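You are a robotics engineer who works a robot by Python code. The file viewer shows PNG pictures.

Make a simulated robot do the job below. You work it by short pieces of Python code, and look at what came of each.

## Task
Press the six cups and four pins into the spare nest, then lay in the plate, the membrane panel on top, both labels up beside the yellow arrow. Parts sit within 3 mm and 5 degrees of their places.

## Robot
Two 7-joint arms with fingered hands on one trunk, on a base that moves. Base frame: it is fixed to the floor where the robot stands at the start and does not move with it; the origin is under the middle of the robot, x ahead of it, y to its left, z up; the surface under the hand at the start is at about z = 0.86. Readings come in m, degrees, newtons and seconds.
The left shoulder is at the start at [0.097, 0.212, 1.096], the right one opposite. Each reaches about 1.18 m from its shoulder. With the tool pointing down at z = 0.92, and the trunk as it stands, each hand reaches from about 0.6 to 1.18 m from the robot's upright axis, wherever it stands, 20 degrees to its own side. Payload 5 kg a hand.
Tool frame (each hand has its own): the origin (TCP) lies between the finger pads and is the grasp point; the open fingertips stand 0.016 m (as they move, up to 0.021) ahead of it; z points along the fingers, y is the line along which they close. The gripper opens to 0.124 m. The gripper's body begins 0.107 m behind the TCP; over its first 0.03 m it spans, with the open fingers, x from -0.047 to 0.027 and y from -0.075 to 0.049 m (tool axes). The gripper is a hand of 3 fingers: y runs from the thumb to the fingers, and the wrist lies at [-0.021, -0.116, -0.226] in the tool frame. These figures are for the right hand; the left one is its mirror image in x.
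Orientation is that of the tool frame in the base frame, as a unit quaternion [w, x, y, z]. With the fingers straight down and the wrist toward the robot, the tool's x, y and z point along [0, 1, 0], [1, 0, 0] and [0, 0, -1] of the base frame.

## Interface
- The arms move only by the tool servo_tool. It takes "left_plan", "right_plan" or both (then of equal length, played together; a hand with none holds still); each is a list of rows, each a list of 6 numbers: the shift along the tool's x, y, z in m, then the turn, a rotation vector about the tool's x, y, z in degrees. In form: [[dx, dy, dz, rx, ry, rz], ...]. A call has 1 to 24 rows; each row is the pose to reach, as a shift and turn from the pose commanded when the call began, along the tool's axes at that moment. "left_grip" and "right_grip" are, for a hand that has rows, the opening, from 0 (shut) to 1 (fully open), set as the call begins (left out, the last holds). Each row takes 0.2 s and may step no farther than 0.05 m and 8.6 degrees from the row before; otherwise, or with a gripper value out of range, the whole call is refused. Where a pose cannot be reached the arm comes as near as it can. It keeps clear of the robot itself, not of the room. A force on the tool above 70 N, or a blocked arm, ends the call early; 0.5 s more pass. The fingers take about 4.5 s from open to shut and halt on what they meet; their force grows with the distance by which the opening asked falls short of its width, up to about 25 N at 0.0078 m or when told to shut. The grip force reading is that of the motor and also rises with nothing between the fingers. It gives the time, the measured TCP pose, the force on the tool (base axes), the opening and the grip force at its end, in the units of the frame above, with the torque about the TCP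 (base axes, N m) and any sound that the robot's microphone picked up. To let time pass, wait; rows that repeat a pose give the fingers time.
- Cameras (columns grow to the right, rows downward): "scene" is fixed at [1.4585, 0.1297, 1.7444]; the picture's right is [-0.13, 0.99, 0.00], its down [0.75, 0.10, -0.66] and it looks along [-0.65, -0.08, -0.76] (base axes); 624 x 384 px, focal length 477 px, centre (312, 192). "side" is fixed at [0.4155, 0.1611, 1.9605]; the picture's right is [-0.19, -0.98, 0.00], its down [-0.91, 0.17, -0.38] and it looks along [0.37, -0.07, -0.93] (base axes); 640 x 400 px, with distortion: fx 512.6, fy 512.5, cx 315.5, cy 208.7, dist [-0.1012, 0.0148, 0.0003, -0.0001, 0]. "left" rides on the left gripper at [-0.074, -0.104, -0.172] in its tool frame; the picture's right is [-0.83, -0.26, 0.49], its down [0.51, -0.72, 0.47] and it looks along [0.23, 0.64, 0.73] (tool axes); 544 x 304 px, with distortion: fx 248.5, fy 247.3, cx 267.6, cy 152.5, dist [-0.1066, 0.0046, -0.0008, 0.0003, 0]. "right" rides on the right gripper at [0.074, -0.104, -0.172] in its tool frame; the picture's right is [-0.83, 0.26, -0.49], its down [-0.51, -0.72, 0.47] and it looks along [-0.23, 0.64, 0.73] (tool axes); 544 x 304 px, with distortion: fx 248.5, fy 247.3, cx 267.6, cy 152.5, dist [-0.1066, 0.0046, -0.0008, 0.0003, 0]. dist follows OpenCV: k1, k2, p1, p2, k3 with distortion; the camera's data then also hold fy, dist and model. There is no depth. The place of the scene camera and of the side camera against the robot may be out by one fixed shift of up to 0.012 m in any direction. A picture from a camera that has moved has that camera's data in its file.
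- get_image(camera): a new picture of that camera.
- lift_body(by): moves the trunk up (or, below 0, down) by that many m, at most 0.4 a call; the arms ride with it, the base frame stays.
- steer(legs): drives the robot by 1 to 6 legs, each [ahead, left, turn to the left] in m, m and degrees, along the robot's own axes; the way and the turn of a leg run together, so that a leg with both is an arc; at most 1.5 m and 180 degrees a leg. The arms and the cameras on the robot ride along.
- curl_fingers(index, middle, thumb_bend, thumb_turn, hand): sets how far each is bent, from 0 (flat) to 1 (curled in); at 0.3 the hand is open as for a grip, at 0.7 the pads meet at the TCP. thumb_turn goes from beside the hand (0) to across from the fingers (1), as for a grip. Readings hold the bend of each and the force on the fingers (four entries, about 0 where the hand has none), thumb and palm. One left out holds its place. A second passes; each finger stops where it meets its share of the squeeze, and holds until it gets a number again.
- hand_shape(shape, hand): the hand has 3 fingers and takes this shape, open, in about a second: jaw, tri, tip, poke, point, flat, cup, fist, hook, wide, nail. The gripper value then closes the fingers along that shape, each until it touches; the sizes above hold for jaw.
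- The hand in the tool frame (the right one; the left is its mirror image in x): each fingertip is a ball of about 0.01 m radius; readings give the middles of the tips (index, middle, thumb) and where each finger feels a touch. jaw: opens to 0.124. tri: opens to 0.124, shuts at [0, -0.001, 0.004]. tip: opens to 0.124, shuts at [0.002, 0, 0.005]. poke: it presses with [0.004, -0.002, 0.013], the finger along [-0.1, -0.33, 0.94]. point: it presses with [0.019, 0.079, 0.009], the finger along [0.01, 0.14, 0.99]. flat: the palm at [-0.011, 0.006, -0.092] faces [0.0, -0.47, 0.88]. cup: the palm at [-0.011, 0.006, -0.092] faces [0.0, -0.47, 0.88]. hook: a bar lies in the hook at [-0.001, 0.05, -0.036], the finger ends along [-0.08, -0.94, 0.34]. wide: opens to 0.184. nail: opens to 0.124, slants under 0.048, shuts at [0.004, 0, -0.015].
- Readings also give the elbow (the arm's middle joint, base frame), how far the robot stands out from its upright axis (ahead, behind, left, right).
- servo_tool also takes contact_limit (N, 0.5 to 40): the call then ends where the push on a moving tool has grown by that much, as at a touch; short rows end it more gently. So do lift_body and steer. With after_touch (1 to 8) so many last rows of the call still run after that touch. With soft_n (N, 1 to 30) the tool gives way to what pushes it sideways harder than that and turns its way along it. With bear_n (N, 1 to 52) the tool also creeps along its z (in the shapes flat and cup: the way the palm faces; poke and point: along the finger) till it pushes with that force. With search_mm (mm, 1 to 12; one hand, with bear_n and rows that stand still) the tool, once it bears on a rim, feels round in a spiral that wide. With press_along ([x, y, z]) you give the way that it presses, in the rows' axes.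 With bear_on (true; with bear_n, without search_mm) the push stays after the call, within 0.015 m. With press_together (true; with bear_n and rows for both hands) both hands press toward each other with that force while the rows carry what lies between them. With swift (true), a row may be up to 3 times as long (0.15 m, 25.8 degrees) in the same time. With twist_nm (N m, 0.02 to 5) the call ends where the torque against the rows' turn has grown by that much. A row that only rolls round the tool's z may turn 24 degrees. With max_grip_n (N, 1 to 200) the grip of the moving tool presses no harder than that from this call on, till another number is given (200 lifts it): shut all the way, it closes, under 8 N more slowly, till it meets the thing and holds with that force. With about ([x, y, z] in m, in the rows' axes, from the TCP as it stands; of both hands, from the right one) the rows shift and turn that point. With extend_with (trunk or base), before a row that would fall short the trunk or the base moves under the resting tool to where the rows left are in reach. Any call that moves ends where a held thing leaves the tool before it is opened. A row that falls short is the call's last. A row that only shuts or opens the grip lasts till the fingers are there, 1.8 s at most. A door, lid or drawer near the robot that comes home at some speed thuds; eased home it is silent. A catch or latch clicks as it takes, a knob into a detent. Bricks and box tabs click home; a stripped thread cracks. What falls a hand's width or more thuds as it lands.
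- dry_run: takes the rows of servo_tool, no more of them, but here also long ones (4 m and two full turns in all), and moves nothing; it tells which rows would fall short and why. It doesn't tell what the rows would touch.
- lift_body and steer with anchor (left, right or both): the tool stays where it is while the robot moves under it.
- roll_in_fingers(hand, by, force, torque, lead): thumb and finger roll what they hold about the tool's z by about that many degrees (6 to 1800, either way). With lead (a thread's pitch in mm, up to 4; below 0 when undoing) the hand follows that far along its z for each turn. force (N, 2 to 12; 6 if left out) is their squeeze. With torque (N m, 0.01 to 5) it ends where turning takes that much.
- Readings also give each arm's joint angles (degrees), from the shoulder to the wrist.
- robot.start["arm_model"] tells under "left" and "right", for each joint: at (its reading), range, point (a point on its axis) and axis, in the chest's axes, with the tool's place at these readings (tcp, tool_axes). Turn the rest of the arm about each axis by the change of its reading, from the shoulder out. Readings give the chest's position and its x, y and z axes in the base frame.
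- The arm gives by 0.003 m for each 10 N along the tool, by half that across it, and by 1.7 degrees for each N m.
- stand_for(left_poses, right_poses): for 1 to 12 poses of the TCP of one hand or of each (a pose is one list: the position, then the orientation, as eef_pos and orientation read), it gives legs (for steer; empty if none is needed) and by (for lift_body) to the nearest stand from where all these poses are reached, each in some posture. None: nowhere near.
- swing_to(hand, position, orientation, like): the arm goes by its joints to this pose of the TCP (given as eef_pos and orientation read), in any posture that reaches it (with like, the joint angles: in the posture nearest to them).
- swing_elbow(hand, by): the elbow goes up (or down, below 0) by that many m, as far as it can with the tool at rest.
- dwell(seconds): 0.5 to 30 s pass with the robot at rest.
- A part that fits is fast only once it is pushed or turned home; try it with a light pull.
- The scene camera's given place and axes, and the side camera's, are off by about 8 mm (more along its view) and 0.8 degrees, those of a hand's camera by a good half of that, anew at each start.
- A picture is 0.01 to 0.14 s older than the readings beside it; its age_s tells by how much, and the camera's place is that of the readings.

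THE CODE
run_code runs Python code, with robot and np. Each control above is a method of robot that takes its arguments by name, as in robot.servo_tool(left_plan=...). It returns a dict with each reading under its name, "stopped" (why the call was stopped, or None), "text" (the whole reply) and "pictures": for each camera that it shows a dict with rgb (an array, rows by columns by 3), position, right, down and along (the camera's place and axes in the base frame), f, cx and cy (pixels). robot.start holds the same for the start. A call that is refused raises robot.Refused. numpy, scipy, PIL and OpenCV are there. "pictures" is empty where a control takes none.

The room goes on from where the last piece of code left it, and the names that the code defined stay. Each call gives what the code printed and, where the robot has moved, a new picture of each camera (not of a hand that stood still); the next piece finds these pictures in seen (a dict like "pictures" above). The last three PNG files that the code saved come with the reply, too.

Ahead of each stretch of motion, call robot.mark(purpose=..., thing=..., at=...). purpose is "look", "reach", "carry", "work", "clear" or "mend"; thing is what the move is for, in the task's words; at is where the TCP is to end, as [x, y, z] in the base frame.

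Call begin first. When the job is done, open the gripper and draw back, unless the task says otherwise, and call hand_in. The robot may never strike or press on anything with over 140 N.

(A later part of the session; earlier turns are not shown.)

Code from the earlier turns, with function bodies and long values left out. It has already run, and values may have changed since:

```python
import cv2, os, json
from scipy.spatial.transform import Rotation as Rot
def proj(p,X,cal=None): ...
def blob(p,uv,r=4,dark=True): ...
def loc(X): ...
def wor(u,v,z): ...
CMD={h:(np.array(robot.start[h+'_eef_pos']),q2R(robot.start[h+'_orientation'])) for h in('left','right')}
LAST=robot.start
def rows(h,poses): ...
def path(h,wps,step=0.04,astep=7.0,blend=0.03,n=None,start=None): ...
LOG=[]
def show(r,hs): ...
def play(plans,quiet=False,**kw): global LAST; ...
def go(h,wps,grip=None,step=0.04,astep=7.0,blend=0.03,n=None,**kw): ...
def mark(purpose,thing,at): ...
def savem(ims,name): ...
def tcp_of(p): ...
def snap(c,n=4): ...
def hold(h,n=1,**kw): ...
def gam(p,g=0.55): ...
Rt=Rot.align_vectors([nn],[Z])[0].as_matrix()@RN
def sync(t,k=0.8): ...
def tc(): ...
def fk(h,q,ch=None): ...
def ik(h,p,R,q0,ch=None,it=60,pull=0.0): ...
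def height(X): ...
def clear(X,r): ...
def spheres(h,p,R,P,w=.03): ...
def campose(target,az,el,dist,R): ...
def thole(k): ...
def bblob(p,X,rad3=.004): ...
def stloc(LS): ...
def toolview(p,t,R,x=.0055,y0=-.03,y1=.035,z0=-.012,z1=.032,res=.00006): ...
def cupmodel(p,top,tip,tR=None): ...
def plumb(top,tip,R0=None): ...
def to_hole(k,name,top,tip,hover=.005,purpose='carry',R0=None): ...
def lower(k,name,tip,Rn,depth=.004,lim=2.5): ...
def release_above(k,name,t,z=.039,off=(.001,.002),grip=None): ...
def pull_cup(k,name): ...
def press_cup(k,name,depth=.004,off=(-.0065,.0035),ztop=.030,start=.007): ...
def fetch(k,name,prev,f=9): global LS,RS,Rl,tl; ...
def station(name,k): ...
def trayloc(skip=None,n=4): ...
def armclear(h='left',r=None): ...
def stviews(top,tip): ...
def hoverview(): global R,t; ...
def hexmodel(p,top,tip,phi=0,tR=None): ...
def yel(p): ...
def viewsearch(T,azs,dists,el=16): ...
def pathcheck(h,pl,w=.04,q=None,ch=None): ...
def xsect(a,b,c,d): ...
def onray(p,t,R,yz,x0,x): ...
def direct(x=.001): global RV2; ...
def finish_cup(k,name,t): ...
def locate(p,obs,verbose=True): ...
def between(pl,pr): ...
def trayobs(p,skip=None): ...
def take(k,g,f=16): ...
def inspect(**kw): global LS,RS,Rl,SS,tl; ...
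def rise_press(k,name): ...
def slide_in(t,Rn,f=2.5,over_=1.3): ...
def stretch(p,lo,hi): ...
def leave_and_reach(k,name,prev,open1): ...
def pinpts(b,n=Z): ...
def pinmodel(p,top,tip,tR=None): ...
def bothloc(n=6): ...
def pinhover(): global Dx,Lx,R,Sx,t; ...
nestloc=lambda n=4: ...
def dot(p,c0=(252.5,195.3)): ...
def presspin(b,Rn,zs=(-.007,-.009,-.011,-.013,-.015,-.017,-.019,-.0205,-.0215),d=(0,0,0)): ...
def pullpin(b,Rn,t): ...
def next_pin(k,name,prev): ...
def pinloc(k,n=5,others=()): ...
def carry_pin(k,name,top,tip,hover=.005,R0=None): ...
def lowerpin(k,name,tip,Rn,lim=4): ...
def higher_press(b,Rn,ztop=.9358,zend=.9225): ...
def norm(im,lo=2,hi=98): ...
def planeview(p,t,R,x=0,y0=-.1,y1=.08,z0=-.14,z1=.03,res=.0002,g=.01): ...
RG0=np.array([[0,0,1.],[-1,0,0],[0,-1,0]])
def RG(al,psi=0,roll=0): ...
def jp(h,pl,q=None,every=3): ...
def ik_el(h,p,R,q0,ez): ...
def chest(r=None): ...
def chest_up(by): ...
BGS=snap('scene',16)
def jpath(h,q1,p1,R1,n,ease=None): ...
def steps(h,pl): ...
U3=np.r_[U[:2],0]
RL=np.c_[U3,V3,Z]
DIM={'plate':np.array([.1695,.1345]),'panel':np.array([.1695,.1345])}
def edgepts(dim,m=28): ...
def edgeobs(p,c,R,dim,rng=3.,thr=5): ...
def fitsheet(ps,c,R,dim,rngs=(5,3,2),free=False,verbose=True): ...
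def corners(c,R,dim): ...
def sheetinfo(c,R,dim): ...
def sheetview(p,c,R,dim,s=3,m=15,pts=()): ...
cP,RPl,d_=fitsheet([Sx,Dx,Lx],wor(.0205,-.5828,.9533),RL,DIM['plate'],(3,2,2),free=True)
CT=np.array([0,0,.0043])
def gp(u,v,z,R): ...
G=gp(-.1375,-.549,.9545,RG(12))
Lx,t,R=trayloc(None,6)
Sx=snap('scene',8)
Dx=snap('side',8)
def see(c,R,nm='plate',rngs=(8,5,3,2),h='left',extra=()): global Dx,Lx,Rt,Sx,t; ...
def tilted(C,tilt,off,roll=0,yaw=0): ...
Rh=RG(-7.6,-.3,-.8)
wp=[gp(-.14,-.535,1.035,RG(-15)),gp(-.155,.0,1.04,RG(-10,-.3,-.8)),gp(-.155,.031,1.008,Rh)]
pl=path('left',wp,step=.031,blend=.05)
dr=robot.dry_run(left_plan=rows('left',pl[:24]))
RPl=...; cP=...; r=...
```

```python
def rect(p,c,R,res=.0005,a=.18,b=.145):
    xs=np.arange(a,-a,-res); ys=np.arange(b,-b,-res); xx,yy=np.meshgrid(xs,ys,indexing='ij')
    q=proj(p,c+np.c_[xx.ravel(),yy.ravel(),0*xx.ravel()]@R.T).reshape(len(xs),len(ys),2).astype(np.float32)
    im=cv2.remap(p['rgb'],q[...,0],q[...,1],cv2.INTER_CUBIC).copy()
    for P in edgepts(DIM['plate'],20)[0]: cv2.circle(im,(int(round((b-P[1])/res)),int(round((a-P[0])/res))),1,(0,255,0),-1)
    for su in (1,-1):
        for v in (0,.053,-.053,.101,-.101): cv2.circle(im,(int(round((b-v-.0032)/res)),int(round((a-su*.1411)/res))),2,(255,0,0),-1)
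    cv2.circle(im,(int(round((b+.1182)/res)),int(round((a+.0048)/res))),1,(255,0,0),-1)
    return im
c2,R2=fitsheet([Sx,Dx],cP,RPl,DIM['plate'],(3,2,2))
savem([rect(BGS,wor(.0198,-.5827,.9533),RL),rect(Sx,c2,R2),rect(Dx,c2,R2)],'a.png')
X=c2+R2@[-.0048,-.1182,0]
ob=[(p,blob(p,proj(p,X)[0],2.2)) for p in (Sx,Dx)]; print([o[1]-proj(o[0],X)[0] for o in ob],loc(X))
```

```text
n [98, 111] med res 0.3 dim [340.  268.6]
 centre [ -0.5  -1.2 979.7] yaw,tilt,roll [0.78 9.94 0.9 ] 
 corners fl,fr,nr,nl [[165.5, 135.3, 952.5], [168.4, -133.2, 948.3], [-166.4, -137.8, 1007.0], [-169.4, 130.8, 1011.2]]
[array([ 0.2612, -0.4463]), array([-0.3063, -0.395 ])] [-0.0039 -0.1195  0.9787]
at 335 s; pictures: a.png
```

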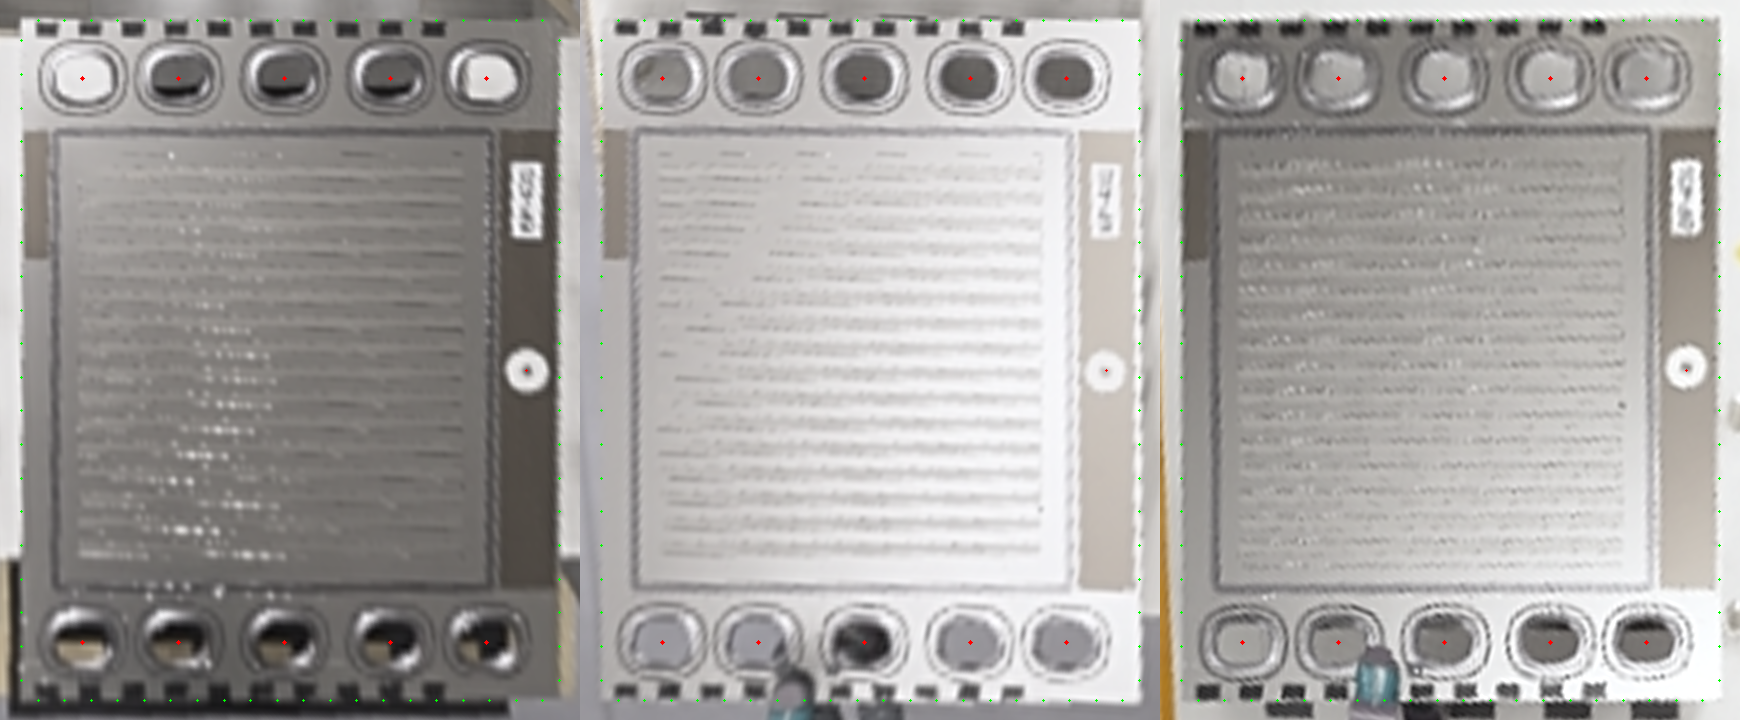

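```python
v0=.0306; yw=-1.0
wp=[gp(-.154,v0,.987,RG(-5,yw,-1)),gp(-.154,v0,.975,RG(8,yw,-.6)),gp(-.155,v0,.961,RG(24,yw,-.3))]
r=go('left',wp,n=14,blend=.02); print(r['left_fingertips'])
cP,RPl=see(*tilted(wor(-.155,.031,.961),8,[-.1566,.0342]),rngs=(4,3,2))
```

```text
t=337.8 left pos[0.6465 0.3862 0.9653] err[-1.0907  0.3625  2.5511] rot[ 0.04 -0.54 -0.06] F[0.8, 0.3, -1.0] T[-0.03, -0.04, 0.0] w=0.0 gf=25.3 ff=[14.1, 8.2, 0.0, 0.0, 21.8, 0.0] stop=None
    {'left_touch': [[-0.0088, 0.0032, 0.003], [0.0156, 0.0028, 0.0034], [-0.0002, 0.0006, 0.0044]], "left joints allow a turn about the tool's z of": [120.0, -70.0]}
[[-0.0089, 0.0089, 0.0046], [0.0161, 0.0099, 0.0054], [0.0006, -0.0078, 0.0026]]
located [0.647  0.3867 0.9636] minus cmd [-0.595   0.9001  0.8515] res px [0.08]
n [104, 110, 63] med res 0.25 dim [340.  268.6]
 centre [ -0.7  -3.9 939.7] yaw,tilt,roll [-0.55  7.87 -0.46] 
 corners fl,fr,nr,nl [[168.8, 128.8, 915.3], [166.5, -139.8, 917.5], [-170.2, -136.5, 964.0], [-168.0, 132.0, 961.9]]
 contact in sheet [-156.6   34.     1.1] sheet rel. hand ypr [  0.4 -15.8  -0.5]
at 338 s; pictures: scene, left, side, a.png, b.png
```

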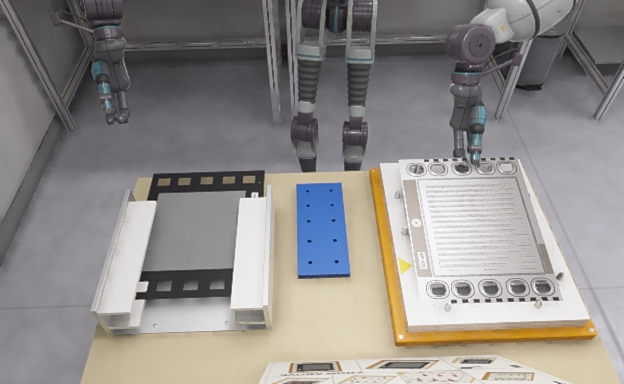

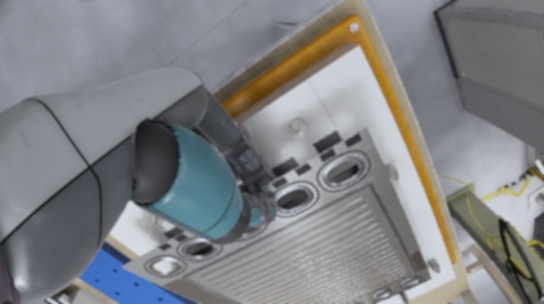

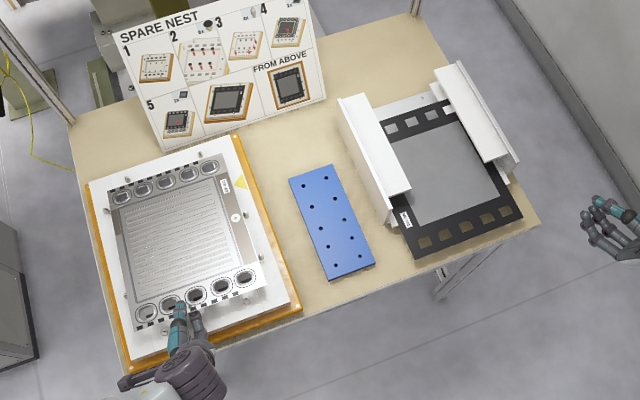

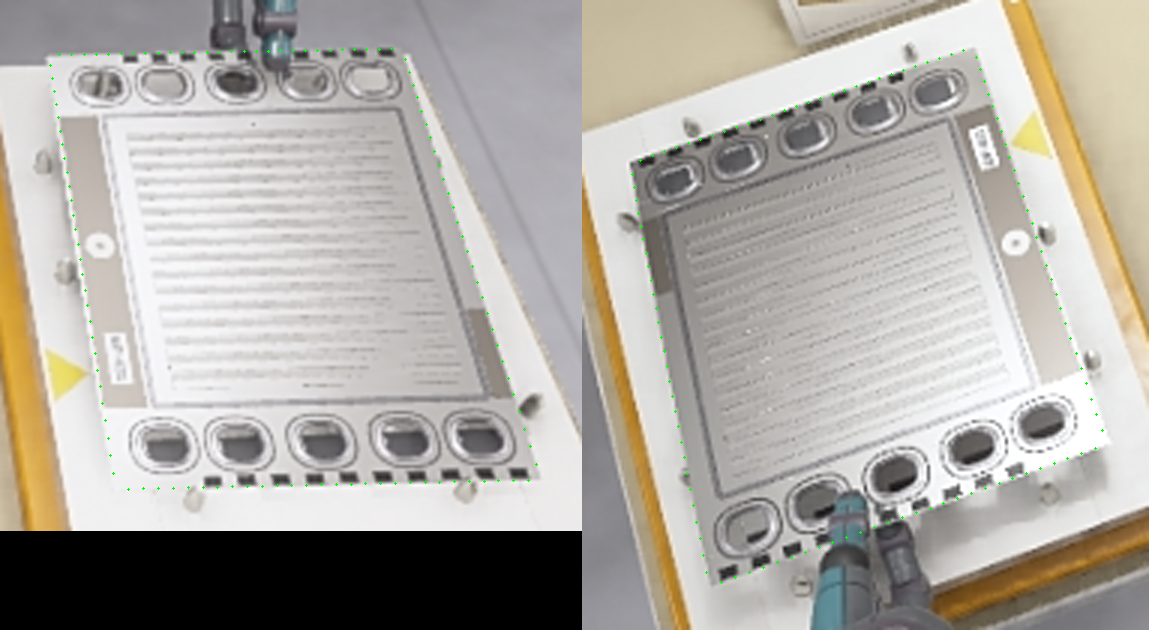

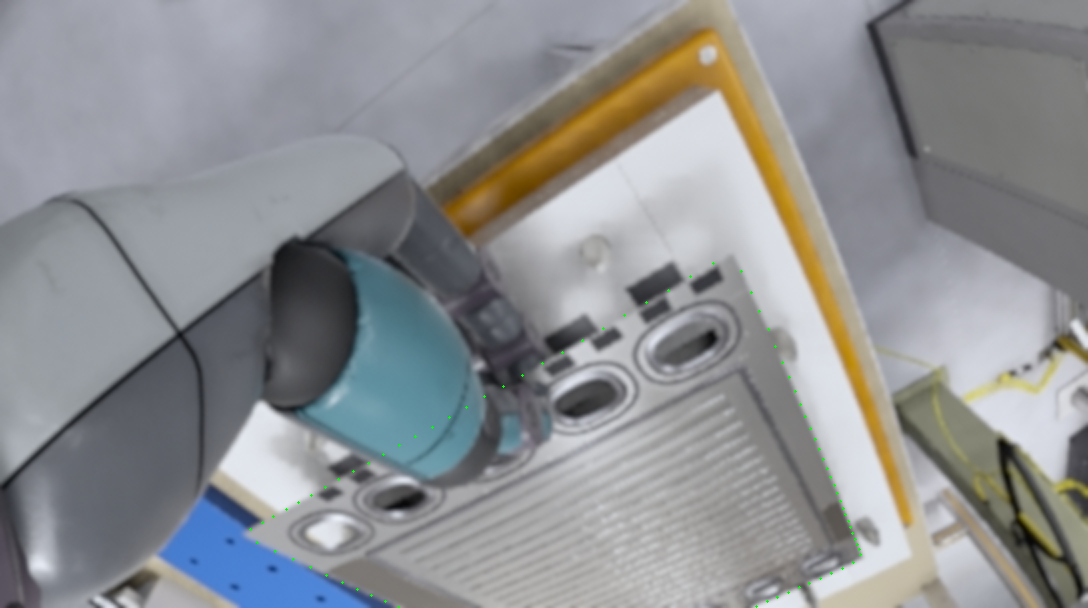

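```python
v0=.0300; yw=-.35
wp=[gp(-.1545,v0,.952,RG(34,yw,0)),gp(-.155,v0,.944,RG(42,yw,0))]
r=go('left',wp,n=8,blend=.01); print(r['left_fingertips'],r['left_bend'])
cP,RPl=see(*tilted(wor(-.155,.031,.9445),5,[-.1566,.0342]),rngs=(4,3,2))
```

```text
t=339.7 left pos[0.6484 0.3854 0.9471] err[-0.0246  0.0856  0.2227] rot[ 0.19 -0.75 -0.22] F[1.0, 0.8, 0.4] T[-0.01, -0.49, -0.07] w=0.0 gf=25.2 ff=[22.3, 9.5, 0.1, 0.1, 32.6, 0.1] stop=None
    {'left_touch': [[-0.0092, 0.0115, -0.0056], [0.0158, 0.0055, 0.0021], [-0.0005, -0.0005, 0.0065]], "left joints allow a turn about the tool's z of": [110.0, -90.0]}
[[-0.0084, 0.0119, 0.005], [0.016, 0.0112, 0.0059], [0.0002, -0.0058, 0.0016]] [0.68, 0.68, 0.71, 1.0]
located [0.6482 0.3859 0.9472] minus cmd [-0.2346  0.5909  0.2873] res px [0.06]
n [107, 108, 38] med res 0.25 dim [340.  268.6]
 centre [ -0.6  -4.  930.1] yaw,tilt,roll [-0.25  4.62 -0.21] 
 corners fl,fr,nr,nl [[169.4, 129.6, 915.9], [168.3, -139.0, 916.9], [-170.6, -137.6, 944.2], [-169.5, 131.0, 943.3]]
 contact in sheet [-155.3   33.9    1.9] sheet rel. hand ypr [  0.3 -36.9  -0.6]
at 340 s; pictures: scene, left, side, a.png, b.png
```

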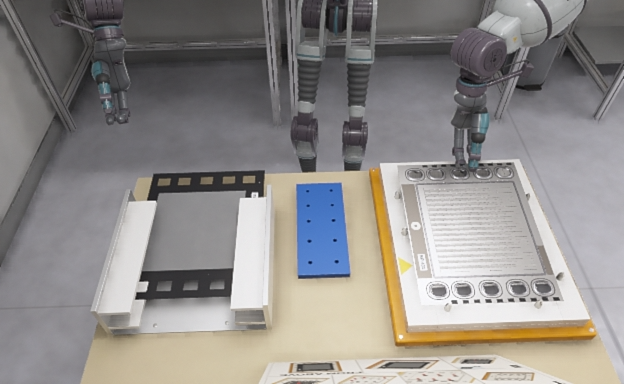

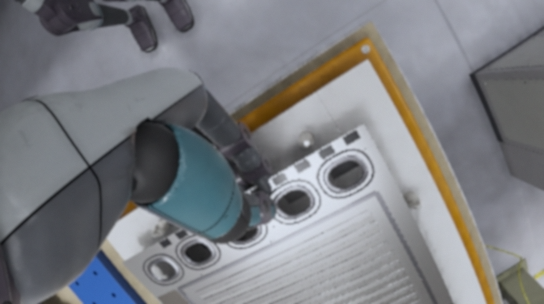

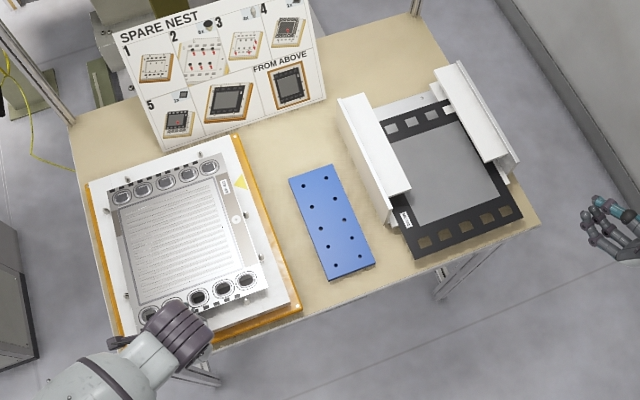

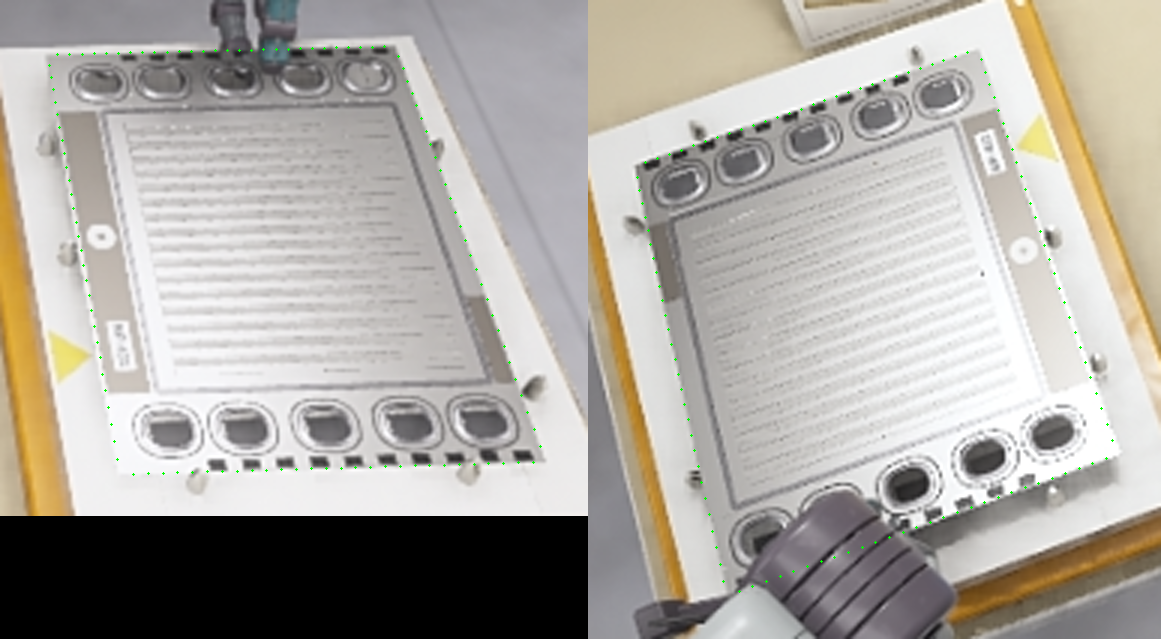

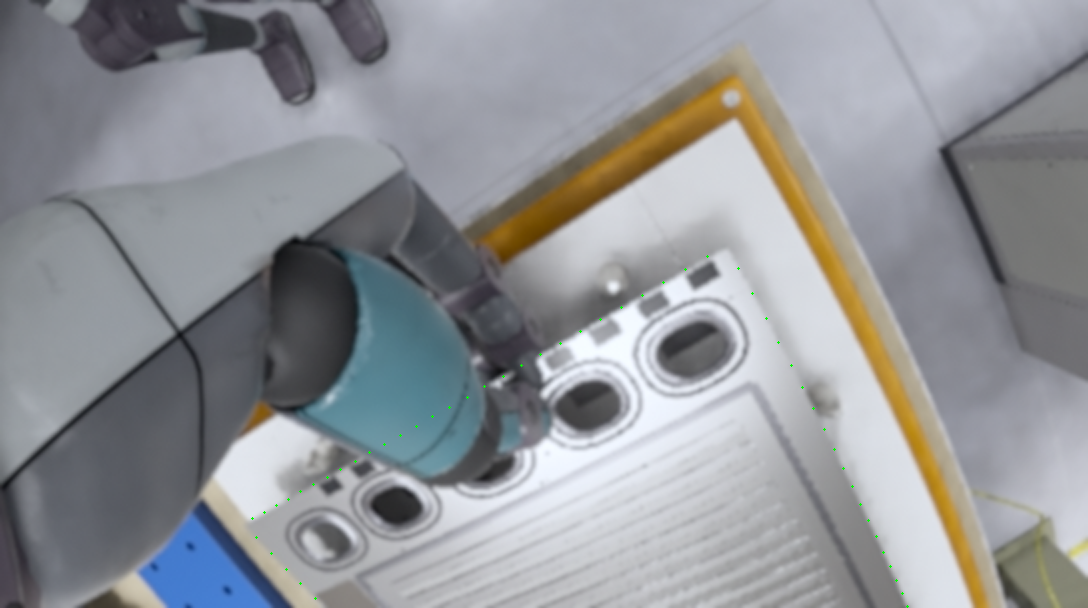

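```python
def curl(h,**kw):
    global LAST
    r=robot.curl_fingers(hand=h,**kw); LAST=r; LOG.append({k:v for k,v in r.items() if k!='pictures'}); show(r,[h]); print(r[h+'_fingertips'],r[h+'_bend']); return r
r=curl('left',thumb_bend=.6)
cP,RPl=see(cP,RPl,rngs=(3,2))
```

```text
t=340.8 left pos[0.6461 0.3865 0.9483] err[-2.3246  1.1856  1.4227] rot[0.25 0.02 0.1 ] F[0.3, 0.0, -0.6] T[0.02, 0.0, -0.02] w=0.0235 gf=0.1 ff=[0.6, 0.2, 0.0, 0.1, 0.1, 0.0] stop=None
    {'left_mean force': [-0.01, -0.24, -0.41], 'left_touch': [[-0.0088, 0.0091, -0.006], None, None], 'right_mean force': [0.09, -0.05, -0.1]}
[[-0.0083, 0.0129, 0.0047], [0.0161, 0.0116, 0.0064], [0.0024, -0.0257, 0.0029]] [0.68, 0.68, 0.6, 1.0]
located [0.6472 0.3866 0.9472] minus cmd [-1.2474  1.2705  0.3249] res px [0.09]
n [103, 108, 36] med res 0.27 dim [340.  268.6]
 centre [ -0.2  -3.2 930.6] yaw,tilt,roll [-0.32  4.78 -0.52] 
 corners fl,fr,nr,nl [[169.8, 130.2, 915.2], [168.5, -138.4, 917.7], [-170.3, -136.5, 946.0], [-169.0, 132.1, 943.6]]
 contact in sheet [-156.6   33.8    0.9] sheet rel. hand ypr [  0.  -37.2  -0.9]
at 341 s; pictures: scene, left, side, a.png, b.png
```

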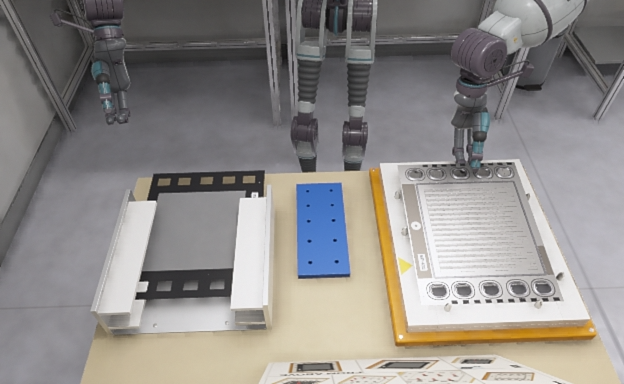

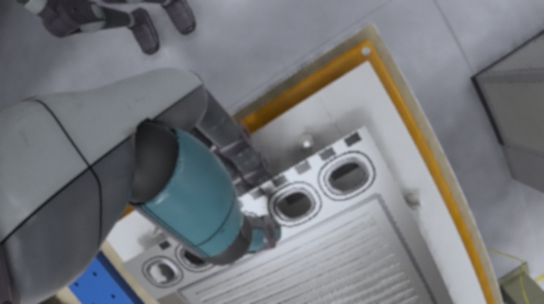

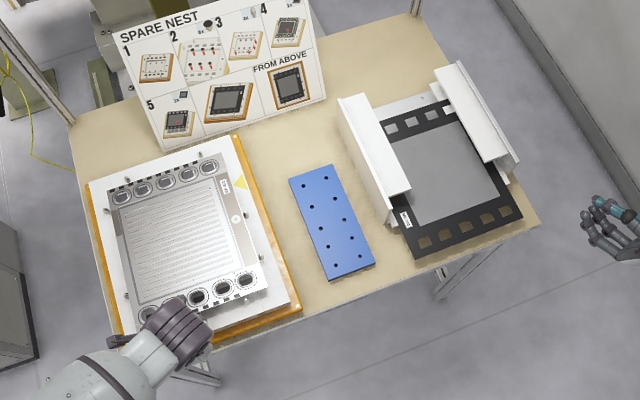

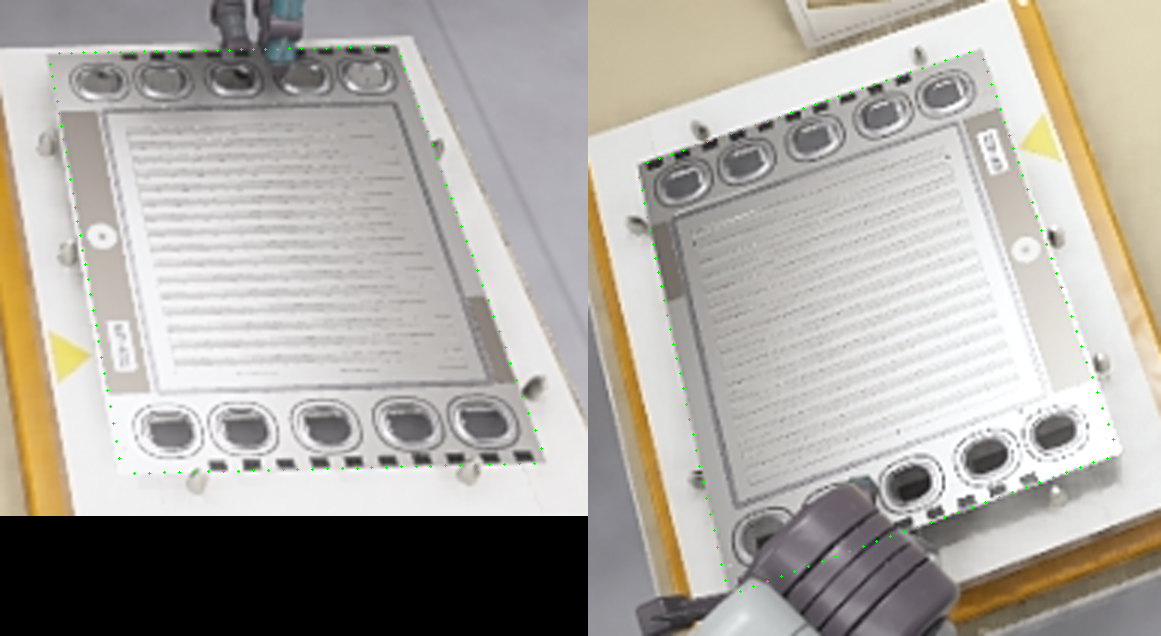

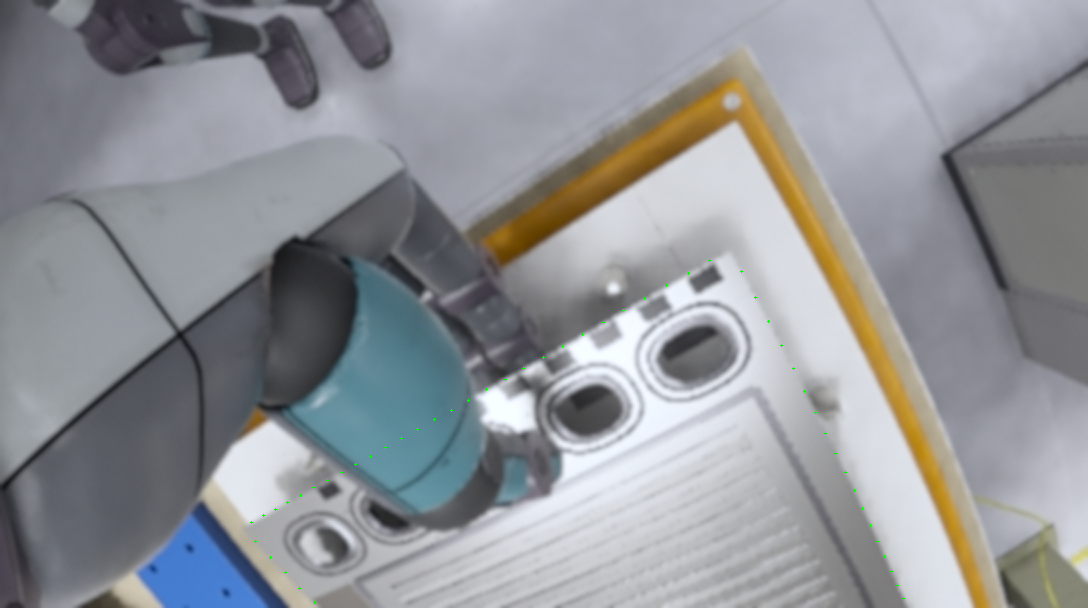

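```python
ET=np.array([-.0088,.010,-.0058]); p0,R0=CMD['left']; E0=p0+R0@ET
pl=[]
for s in np.arange(1,9)/8:
    R_=RG(42+8*min(1,s*1.6),yw,0); pl.append((E0+[0,0,-.012*s]-R_@ET,R_))
r=play({'left':pl},contact_limit=2.); print(r['left_fingertips'],r['left_bend'])
cP,RPl=see(*tilted(wor(-.155,.031,.9375),3.8,[-.1566,.0342]),rngs=(3,2))
```

```text
t=342.7 left pos[0.6469 0.3865 0.9385] err[-1.9064  1.1216  5.1884] rot[0.07 0.07 0.02] F[-0.2, -0.8, 1.3] T[-0.02, 0.01, -0.03] w=0.0231 gf=1.6 ff=[0.3, 2.5, 0.0, 0.0, 0.0, 0.1] stop=stopped in row 7 (left hand): the force on the tool changed by as much as was asked; the commanded pose now lies on the row's line, as far along as the tool got
    {'left_touch': [None, [0.0158, 0.0333, 0.0024], None], "left joints allow a turn about the tool's z of": [110.0, -90.0], 'stopped in row 7 (left hand)': "the force on the tool changed by as much as was asked; the commanded pose now lies on the row's line, as far along as the tool got"}
[[-0.0083, 0.0129, 0.0047], [0.0162, 0.0101, 0.0051], [0.0024, -0.0257, 0.0029]] [0.68, 0.7, 0.6, 1.0]
located [0.6468 0.3867 0.9378] minus cmd [-0.0961  0.1913 -0.7121] res px [0.14 0.11]
n [103, 99, 33] med res 0.25 dim [340.  268.6]
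 centre [ -0.   -3.2 927. ] yaw,tilt,roll [-0.33  3.48 -0.57] 
 corners fl,fr,nr,nl [[170.4, 130.1, 915.4], [169.0, -138.5, 918.1], [-170.4, -136.5, 938.7], [-169.0, 132.1, 936.0]]
 contact in sheet [-157.1   33.9   -1.7] sheet rel. hand ypr [ -0.  -46.6  -0.8]
at 343 s; pictures: scene, left, side, a.png, b.png
```

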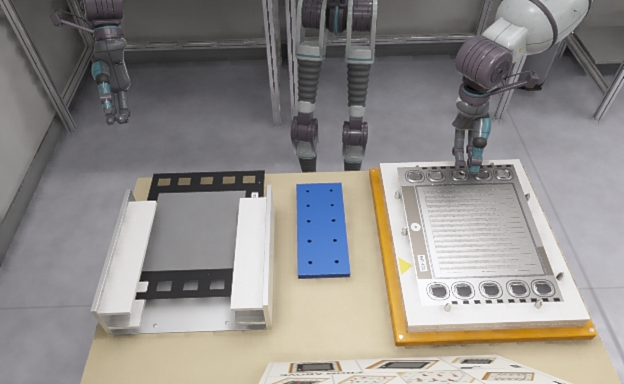

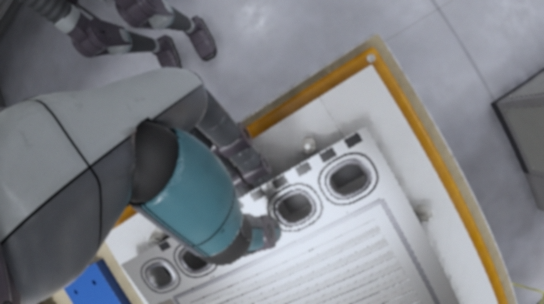

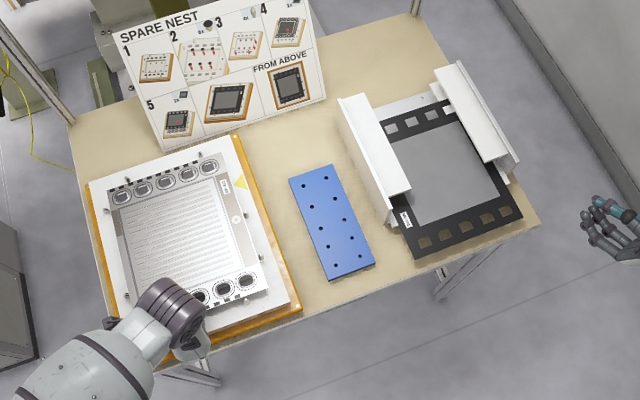

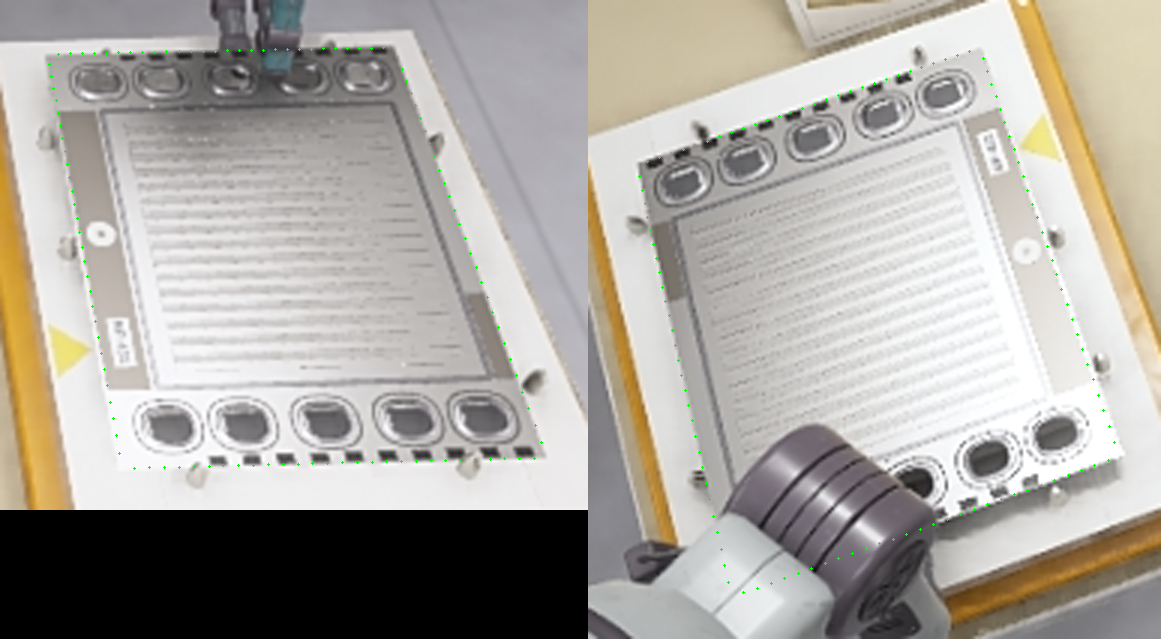

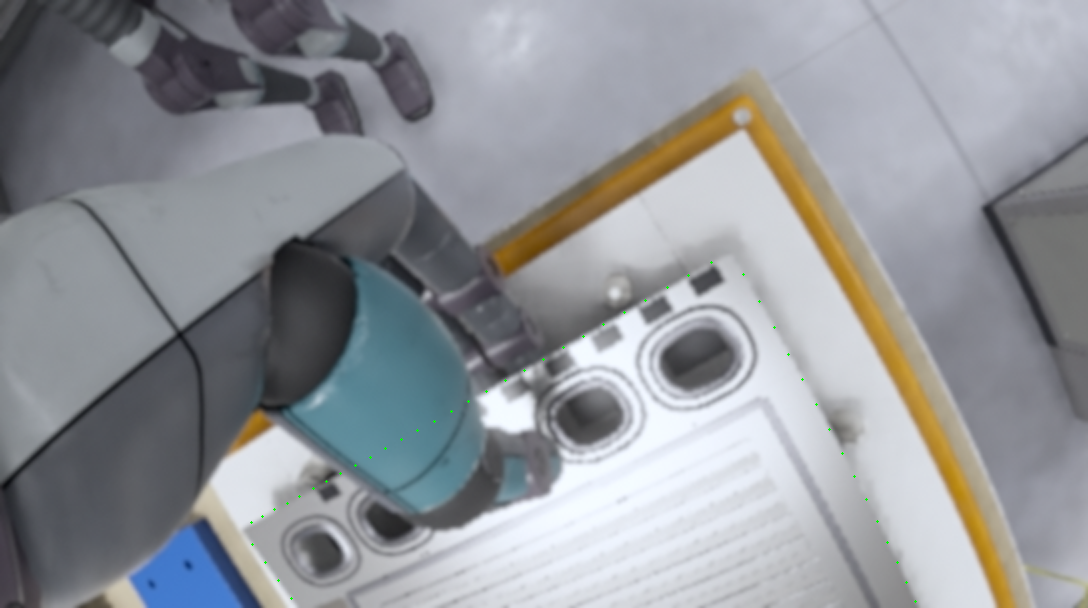

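```python
R0=RG(50,yw,0); CMD['left']=(t,R0); E0=t+R0@ET
mark('clear','plate',t-U3*.035)
pl=[]
for d,a in ((.001,51.5),(.003,53),(.0055,53),(.008,53),(.010,53),(.011,53)):
    R_=RG(a,yw,0); pl.append((E0-U3*d+[0,0,-.0004]-R_@ET,R_))
r=play({'left':pl},contact_limit=5.); print(r['left_fingertips'],r['left_bend'])
cP,RPl=see(cP-U3*.004,RPl,rngs=(5,3,2))
```

```text
t=344.2 left pos[0.6371 0.3834 0.9386] err[ 1.0466 -1.422   1.8108] rot[ 0.33 -0.12  0.01] F[0.4, -0.2, 0.4] T[0.0, 0.02, -0.02] w=0.023 gf=0.8 ff=[0.0, 1.7, 0.0, 0.0, 0.0, 0.0] stop=None
    {'left_touch': [None, [0.0158, 0.0344, 0.0032], None], "left joints allow a turn about the tool's z of": [100.0, -100.0]}
[[-0.0083, 0.0129, 0.0047], [0.0155, 0.011, 0.0069], [0.0024, -0.0257, 0.0029]] [0.68, 0.68, 0.6, 1.0]
located [0.6368 0.3843 0.9372] minus cmd [ 0.7158 -0.5375  0.4277] res px [0.06]
n [109, 99, 32] med res 0.26 dim [340.  268.6]
 centre [ -0.9  -3.8 925.6] yaw,tilt,roll [-0.13  3.02 -0.4 ] 
 corners fl,fr,nr,nl [[169.1, 130.1, 915.7], [168.6, -138.5, 917.6], [-170.9, -137.7, 935.5], [-170.4, 130.9, 933.6]]
 contact in sheet [-166.6   34.4   -0.4] sheet rel. hand ypr [  0.3 -49.8  -1. ]
at 344 s; pictures: scene, left, side, a.png, b.png
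```

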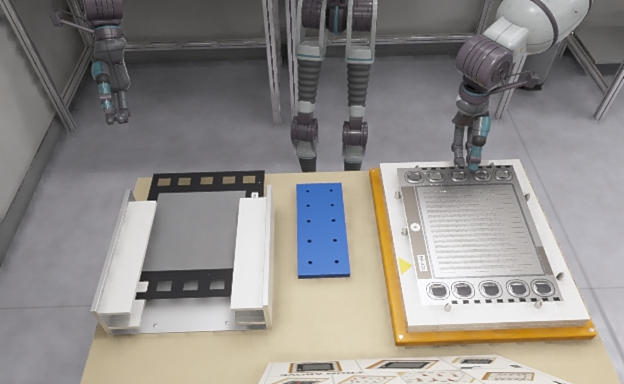

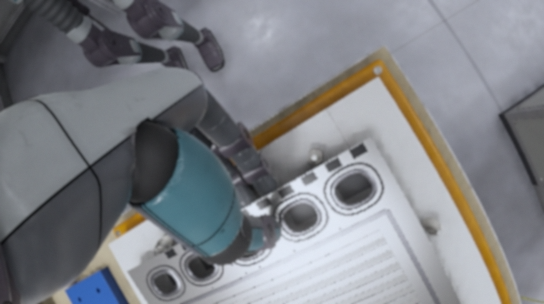

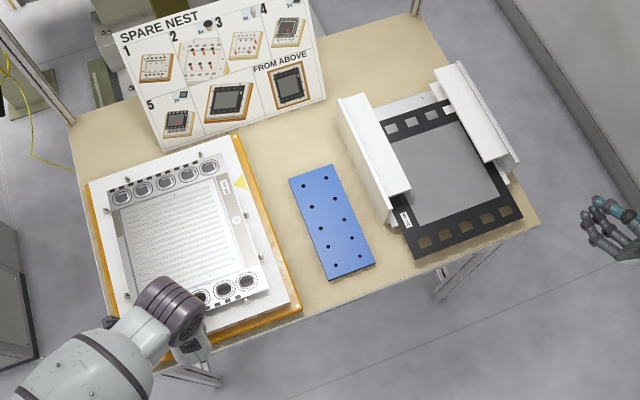

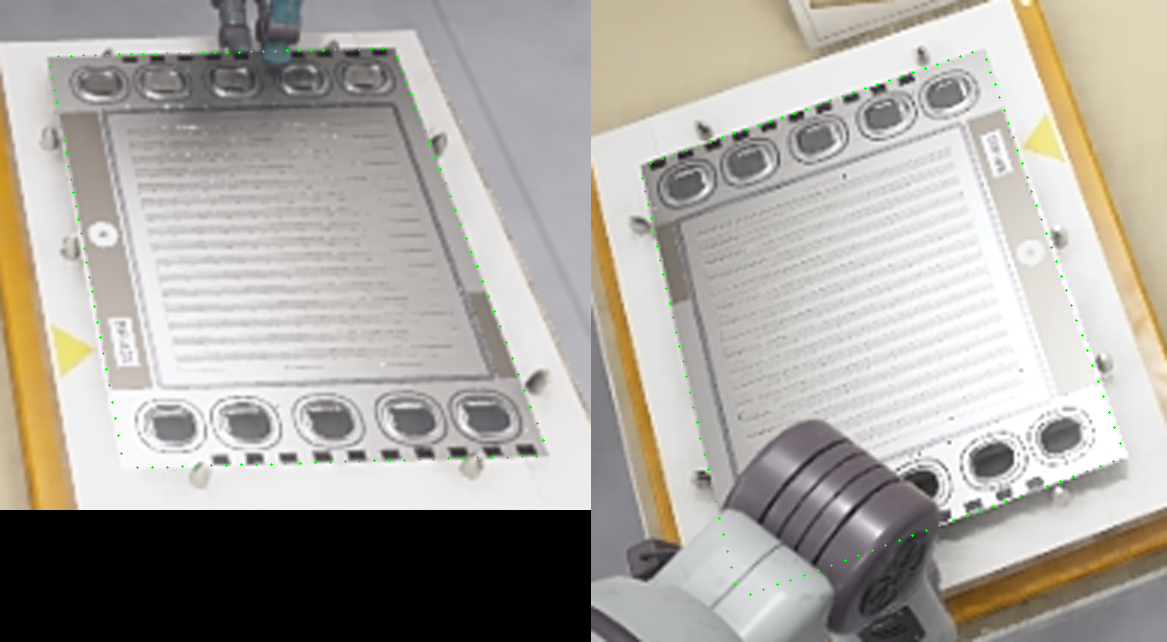

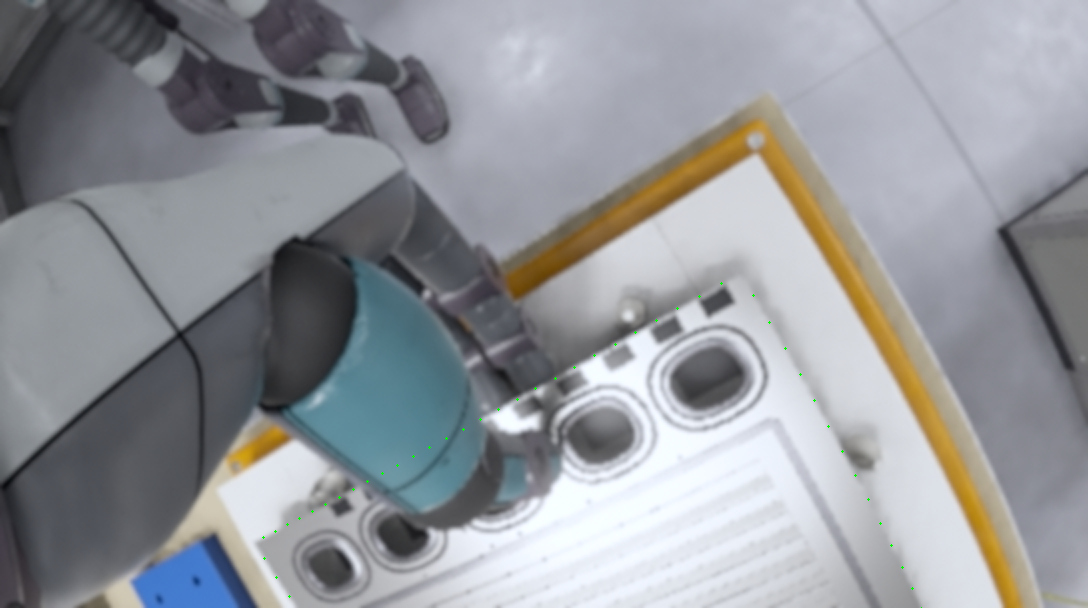

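```python
p0,R0=CMD['left']
r=play({'left':[(p0-U3*d+[0,0,z],R0) for d,z in ((.002,0),(.004,0),(.006,0),(.008,0),(.011,0),(.015,.001),(.021,.004))]},contact_limit=6.)
cP,RPl=see(wor(-.0005,-.0035,.9163),RL,rngs=(3,2))
```

```text
t=346.1 left pos[0.616  0.3816 0.9426] err[0.6363 0.3745 1.8108] rot[ 0.28 -0.13  0.16] F[0.4, 1.2, -0.6] T[0.02, 0.02, 0.02] w=0.0239 gf=0.0 ff=[0.0, 0.0, 0.0, 0.0, 0.1, 0.0] stop=None
    {"left joints allow a turn about the tool's z of": [100.0, -90.0]}
n [104, 93, 25] med res 0.24 dim [340.  268.6]
 centre [  0.7  -4.1 916. ] yaw,tilt,roll [-0.15 -0.22 -0.2 ] 
 corners fl,fr,nr,nl [[171.1, 129.7, 916.2], [170.3, -138.9, 917.2], [-169.7, -138.0, 915.9], [-168.9, 130.6, 914.9]]
 contact in sheet [-189.2   34.6   23. ] sheet rel. hand ypr [  0.4 -53.1  -0.6]
at 346 s; pictures: scene, left, side, a.png, b.png
```

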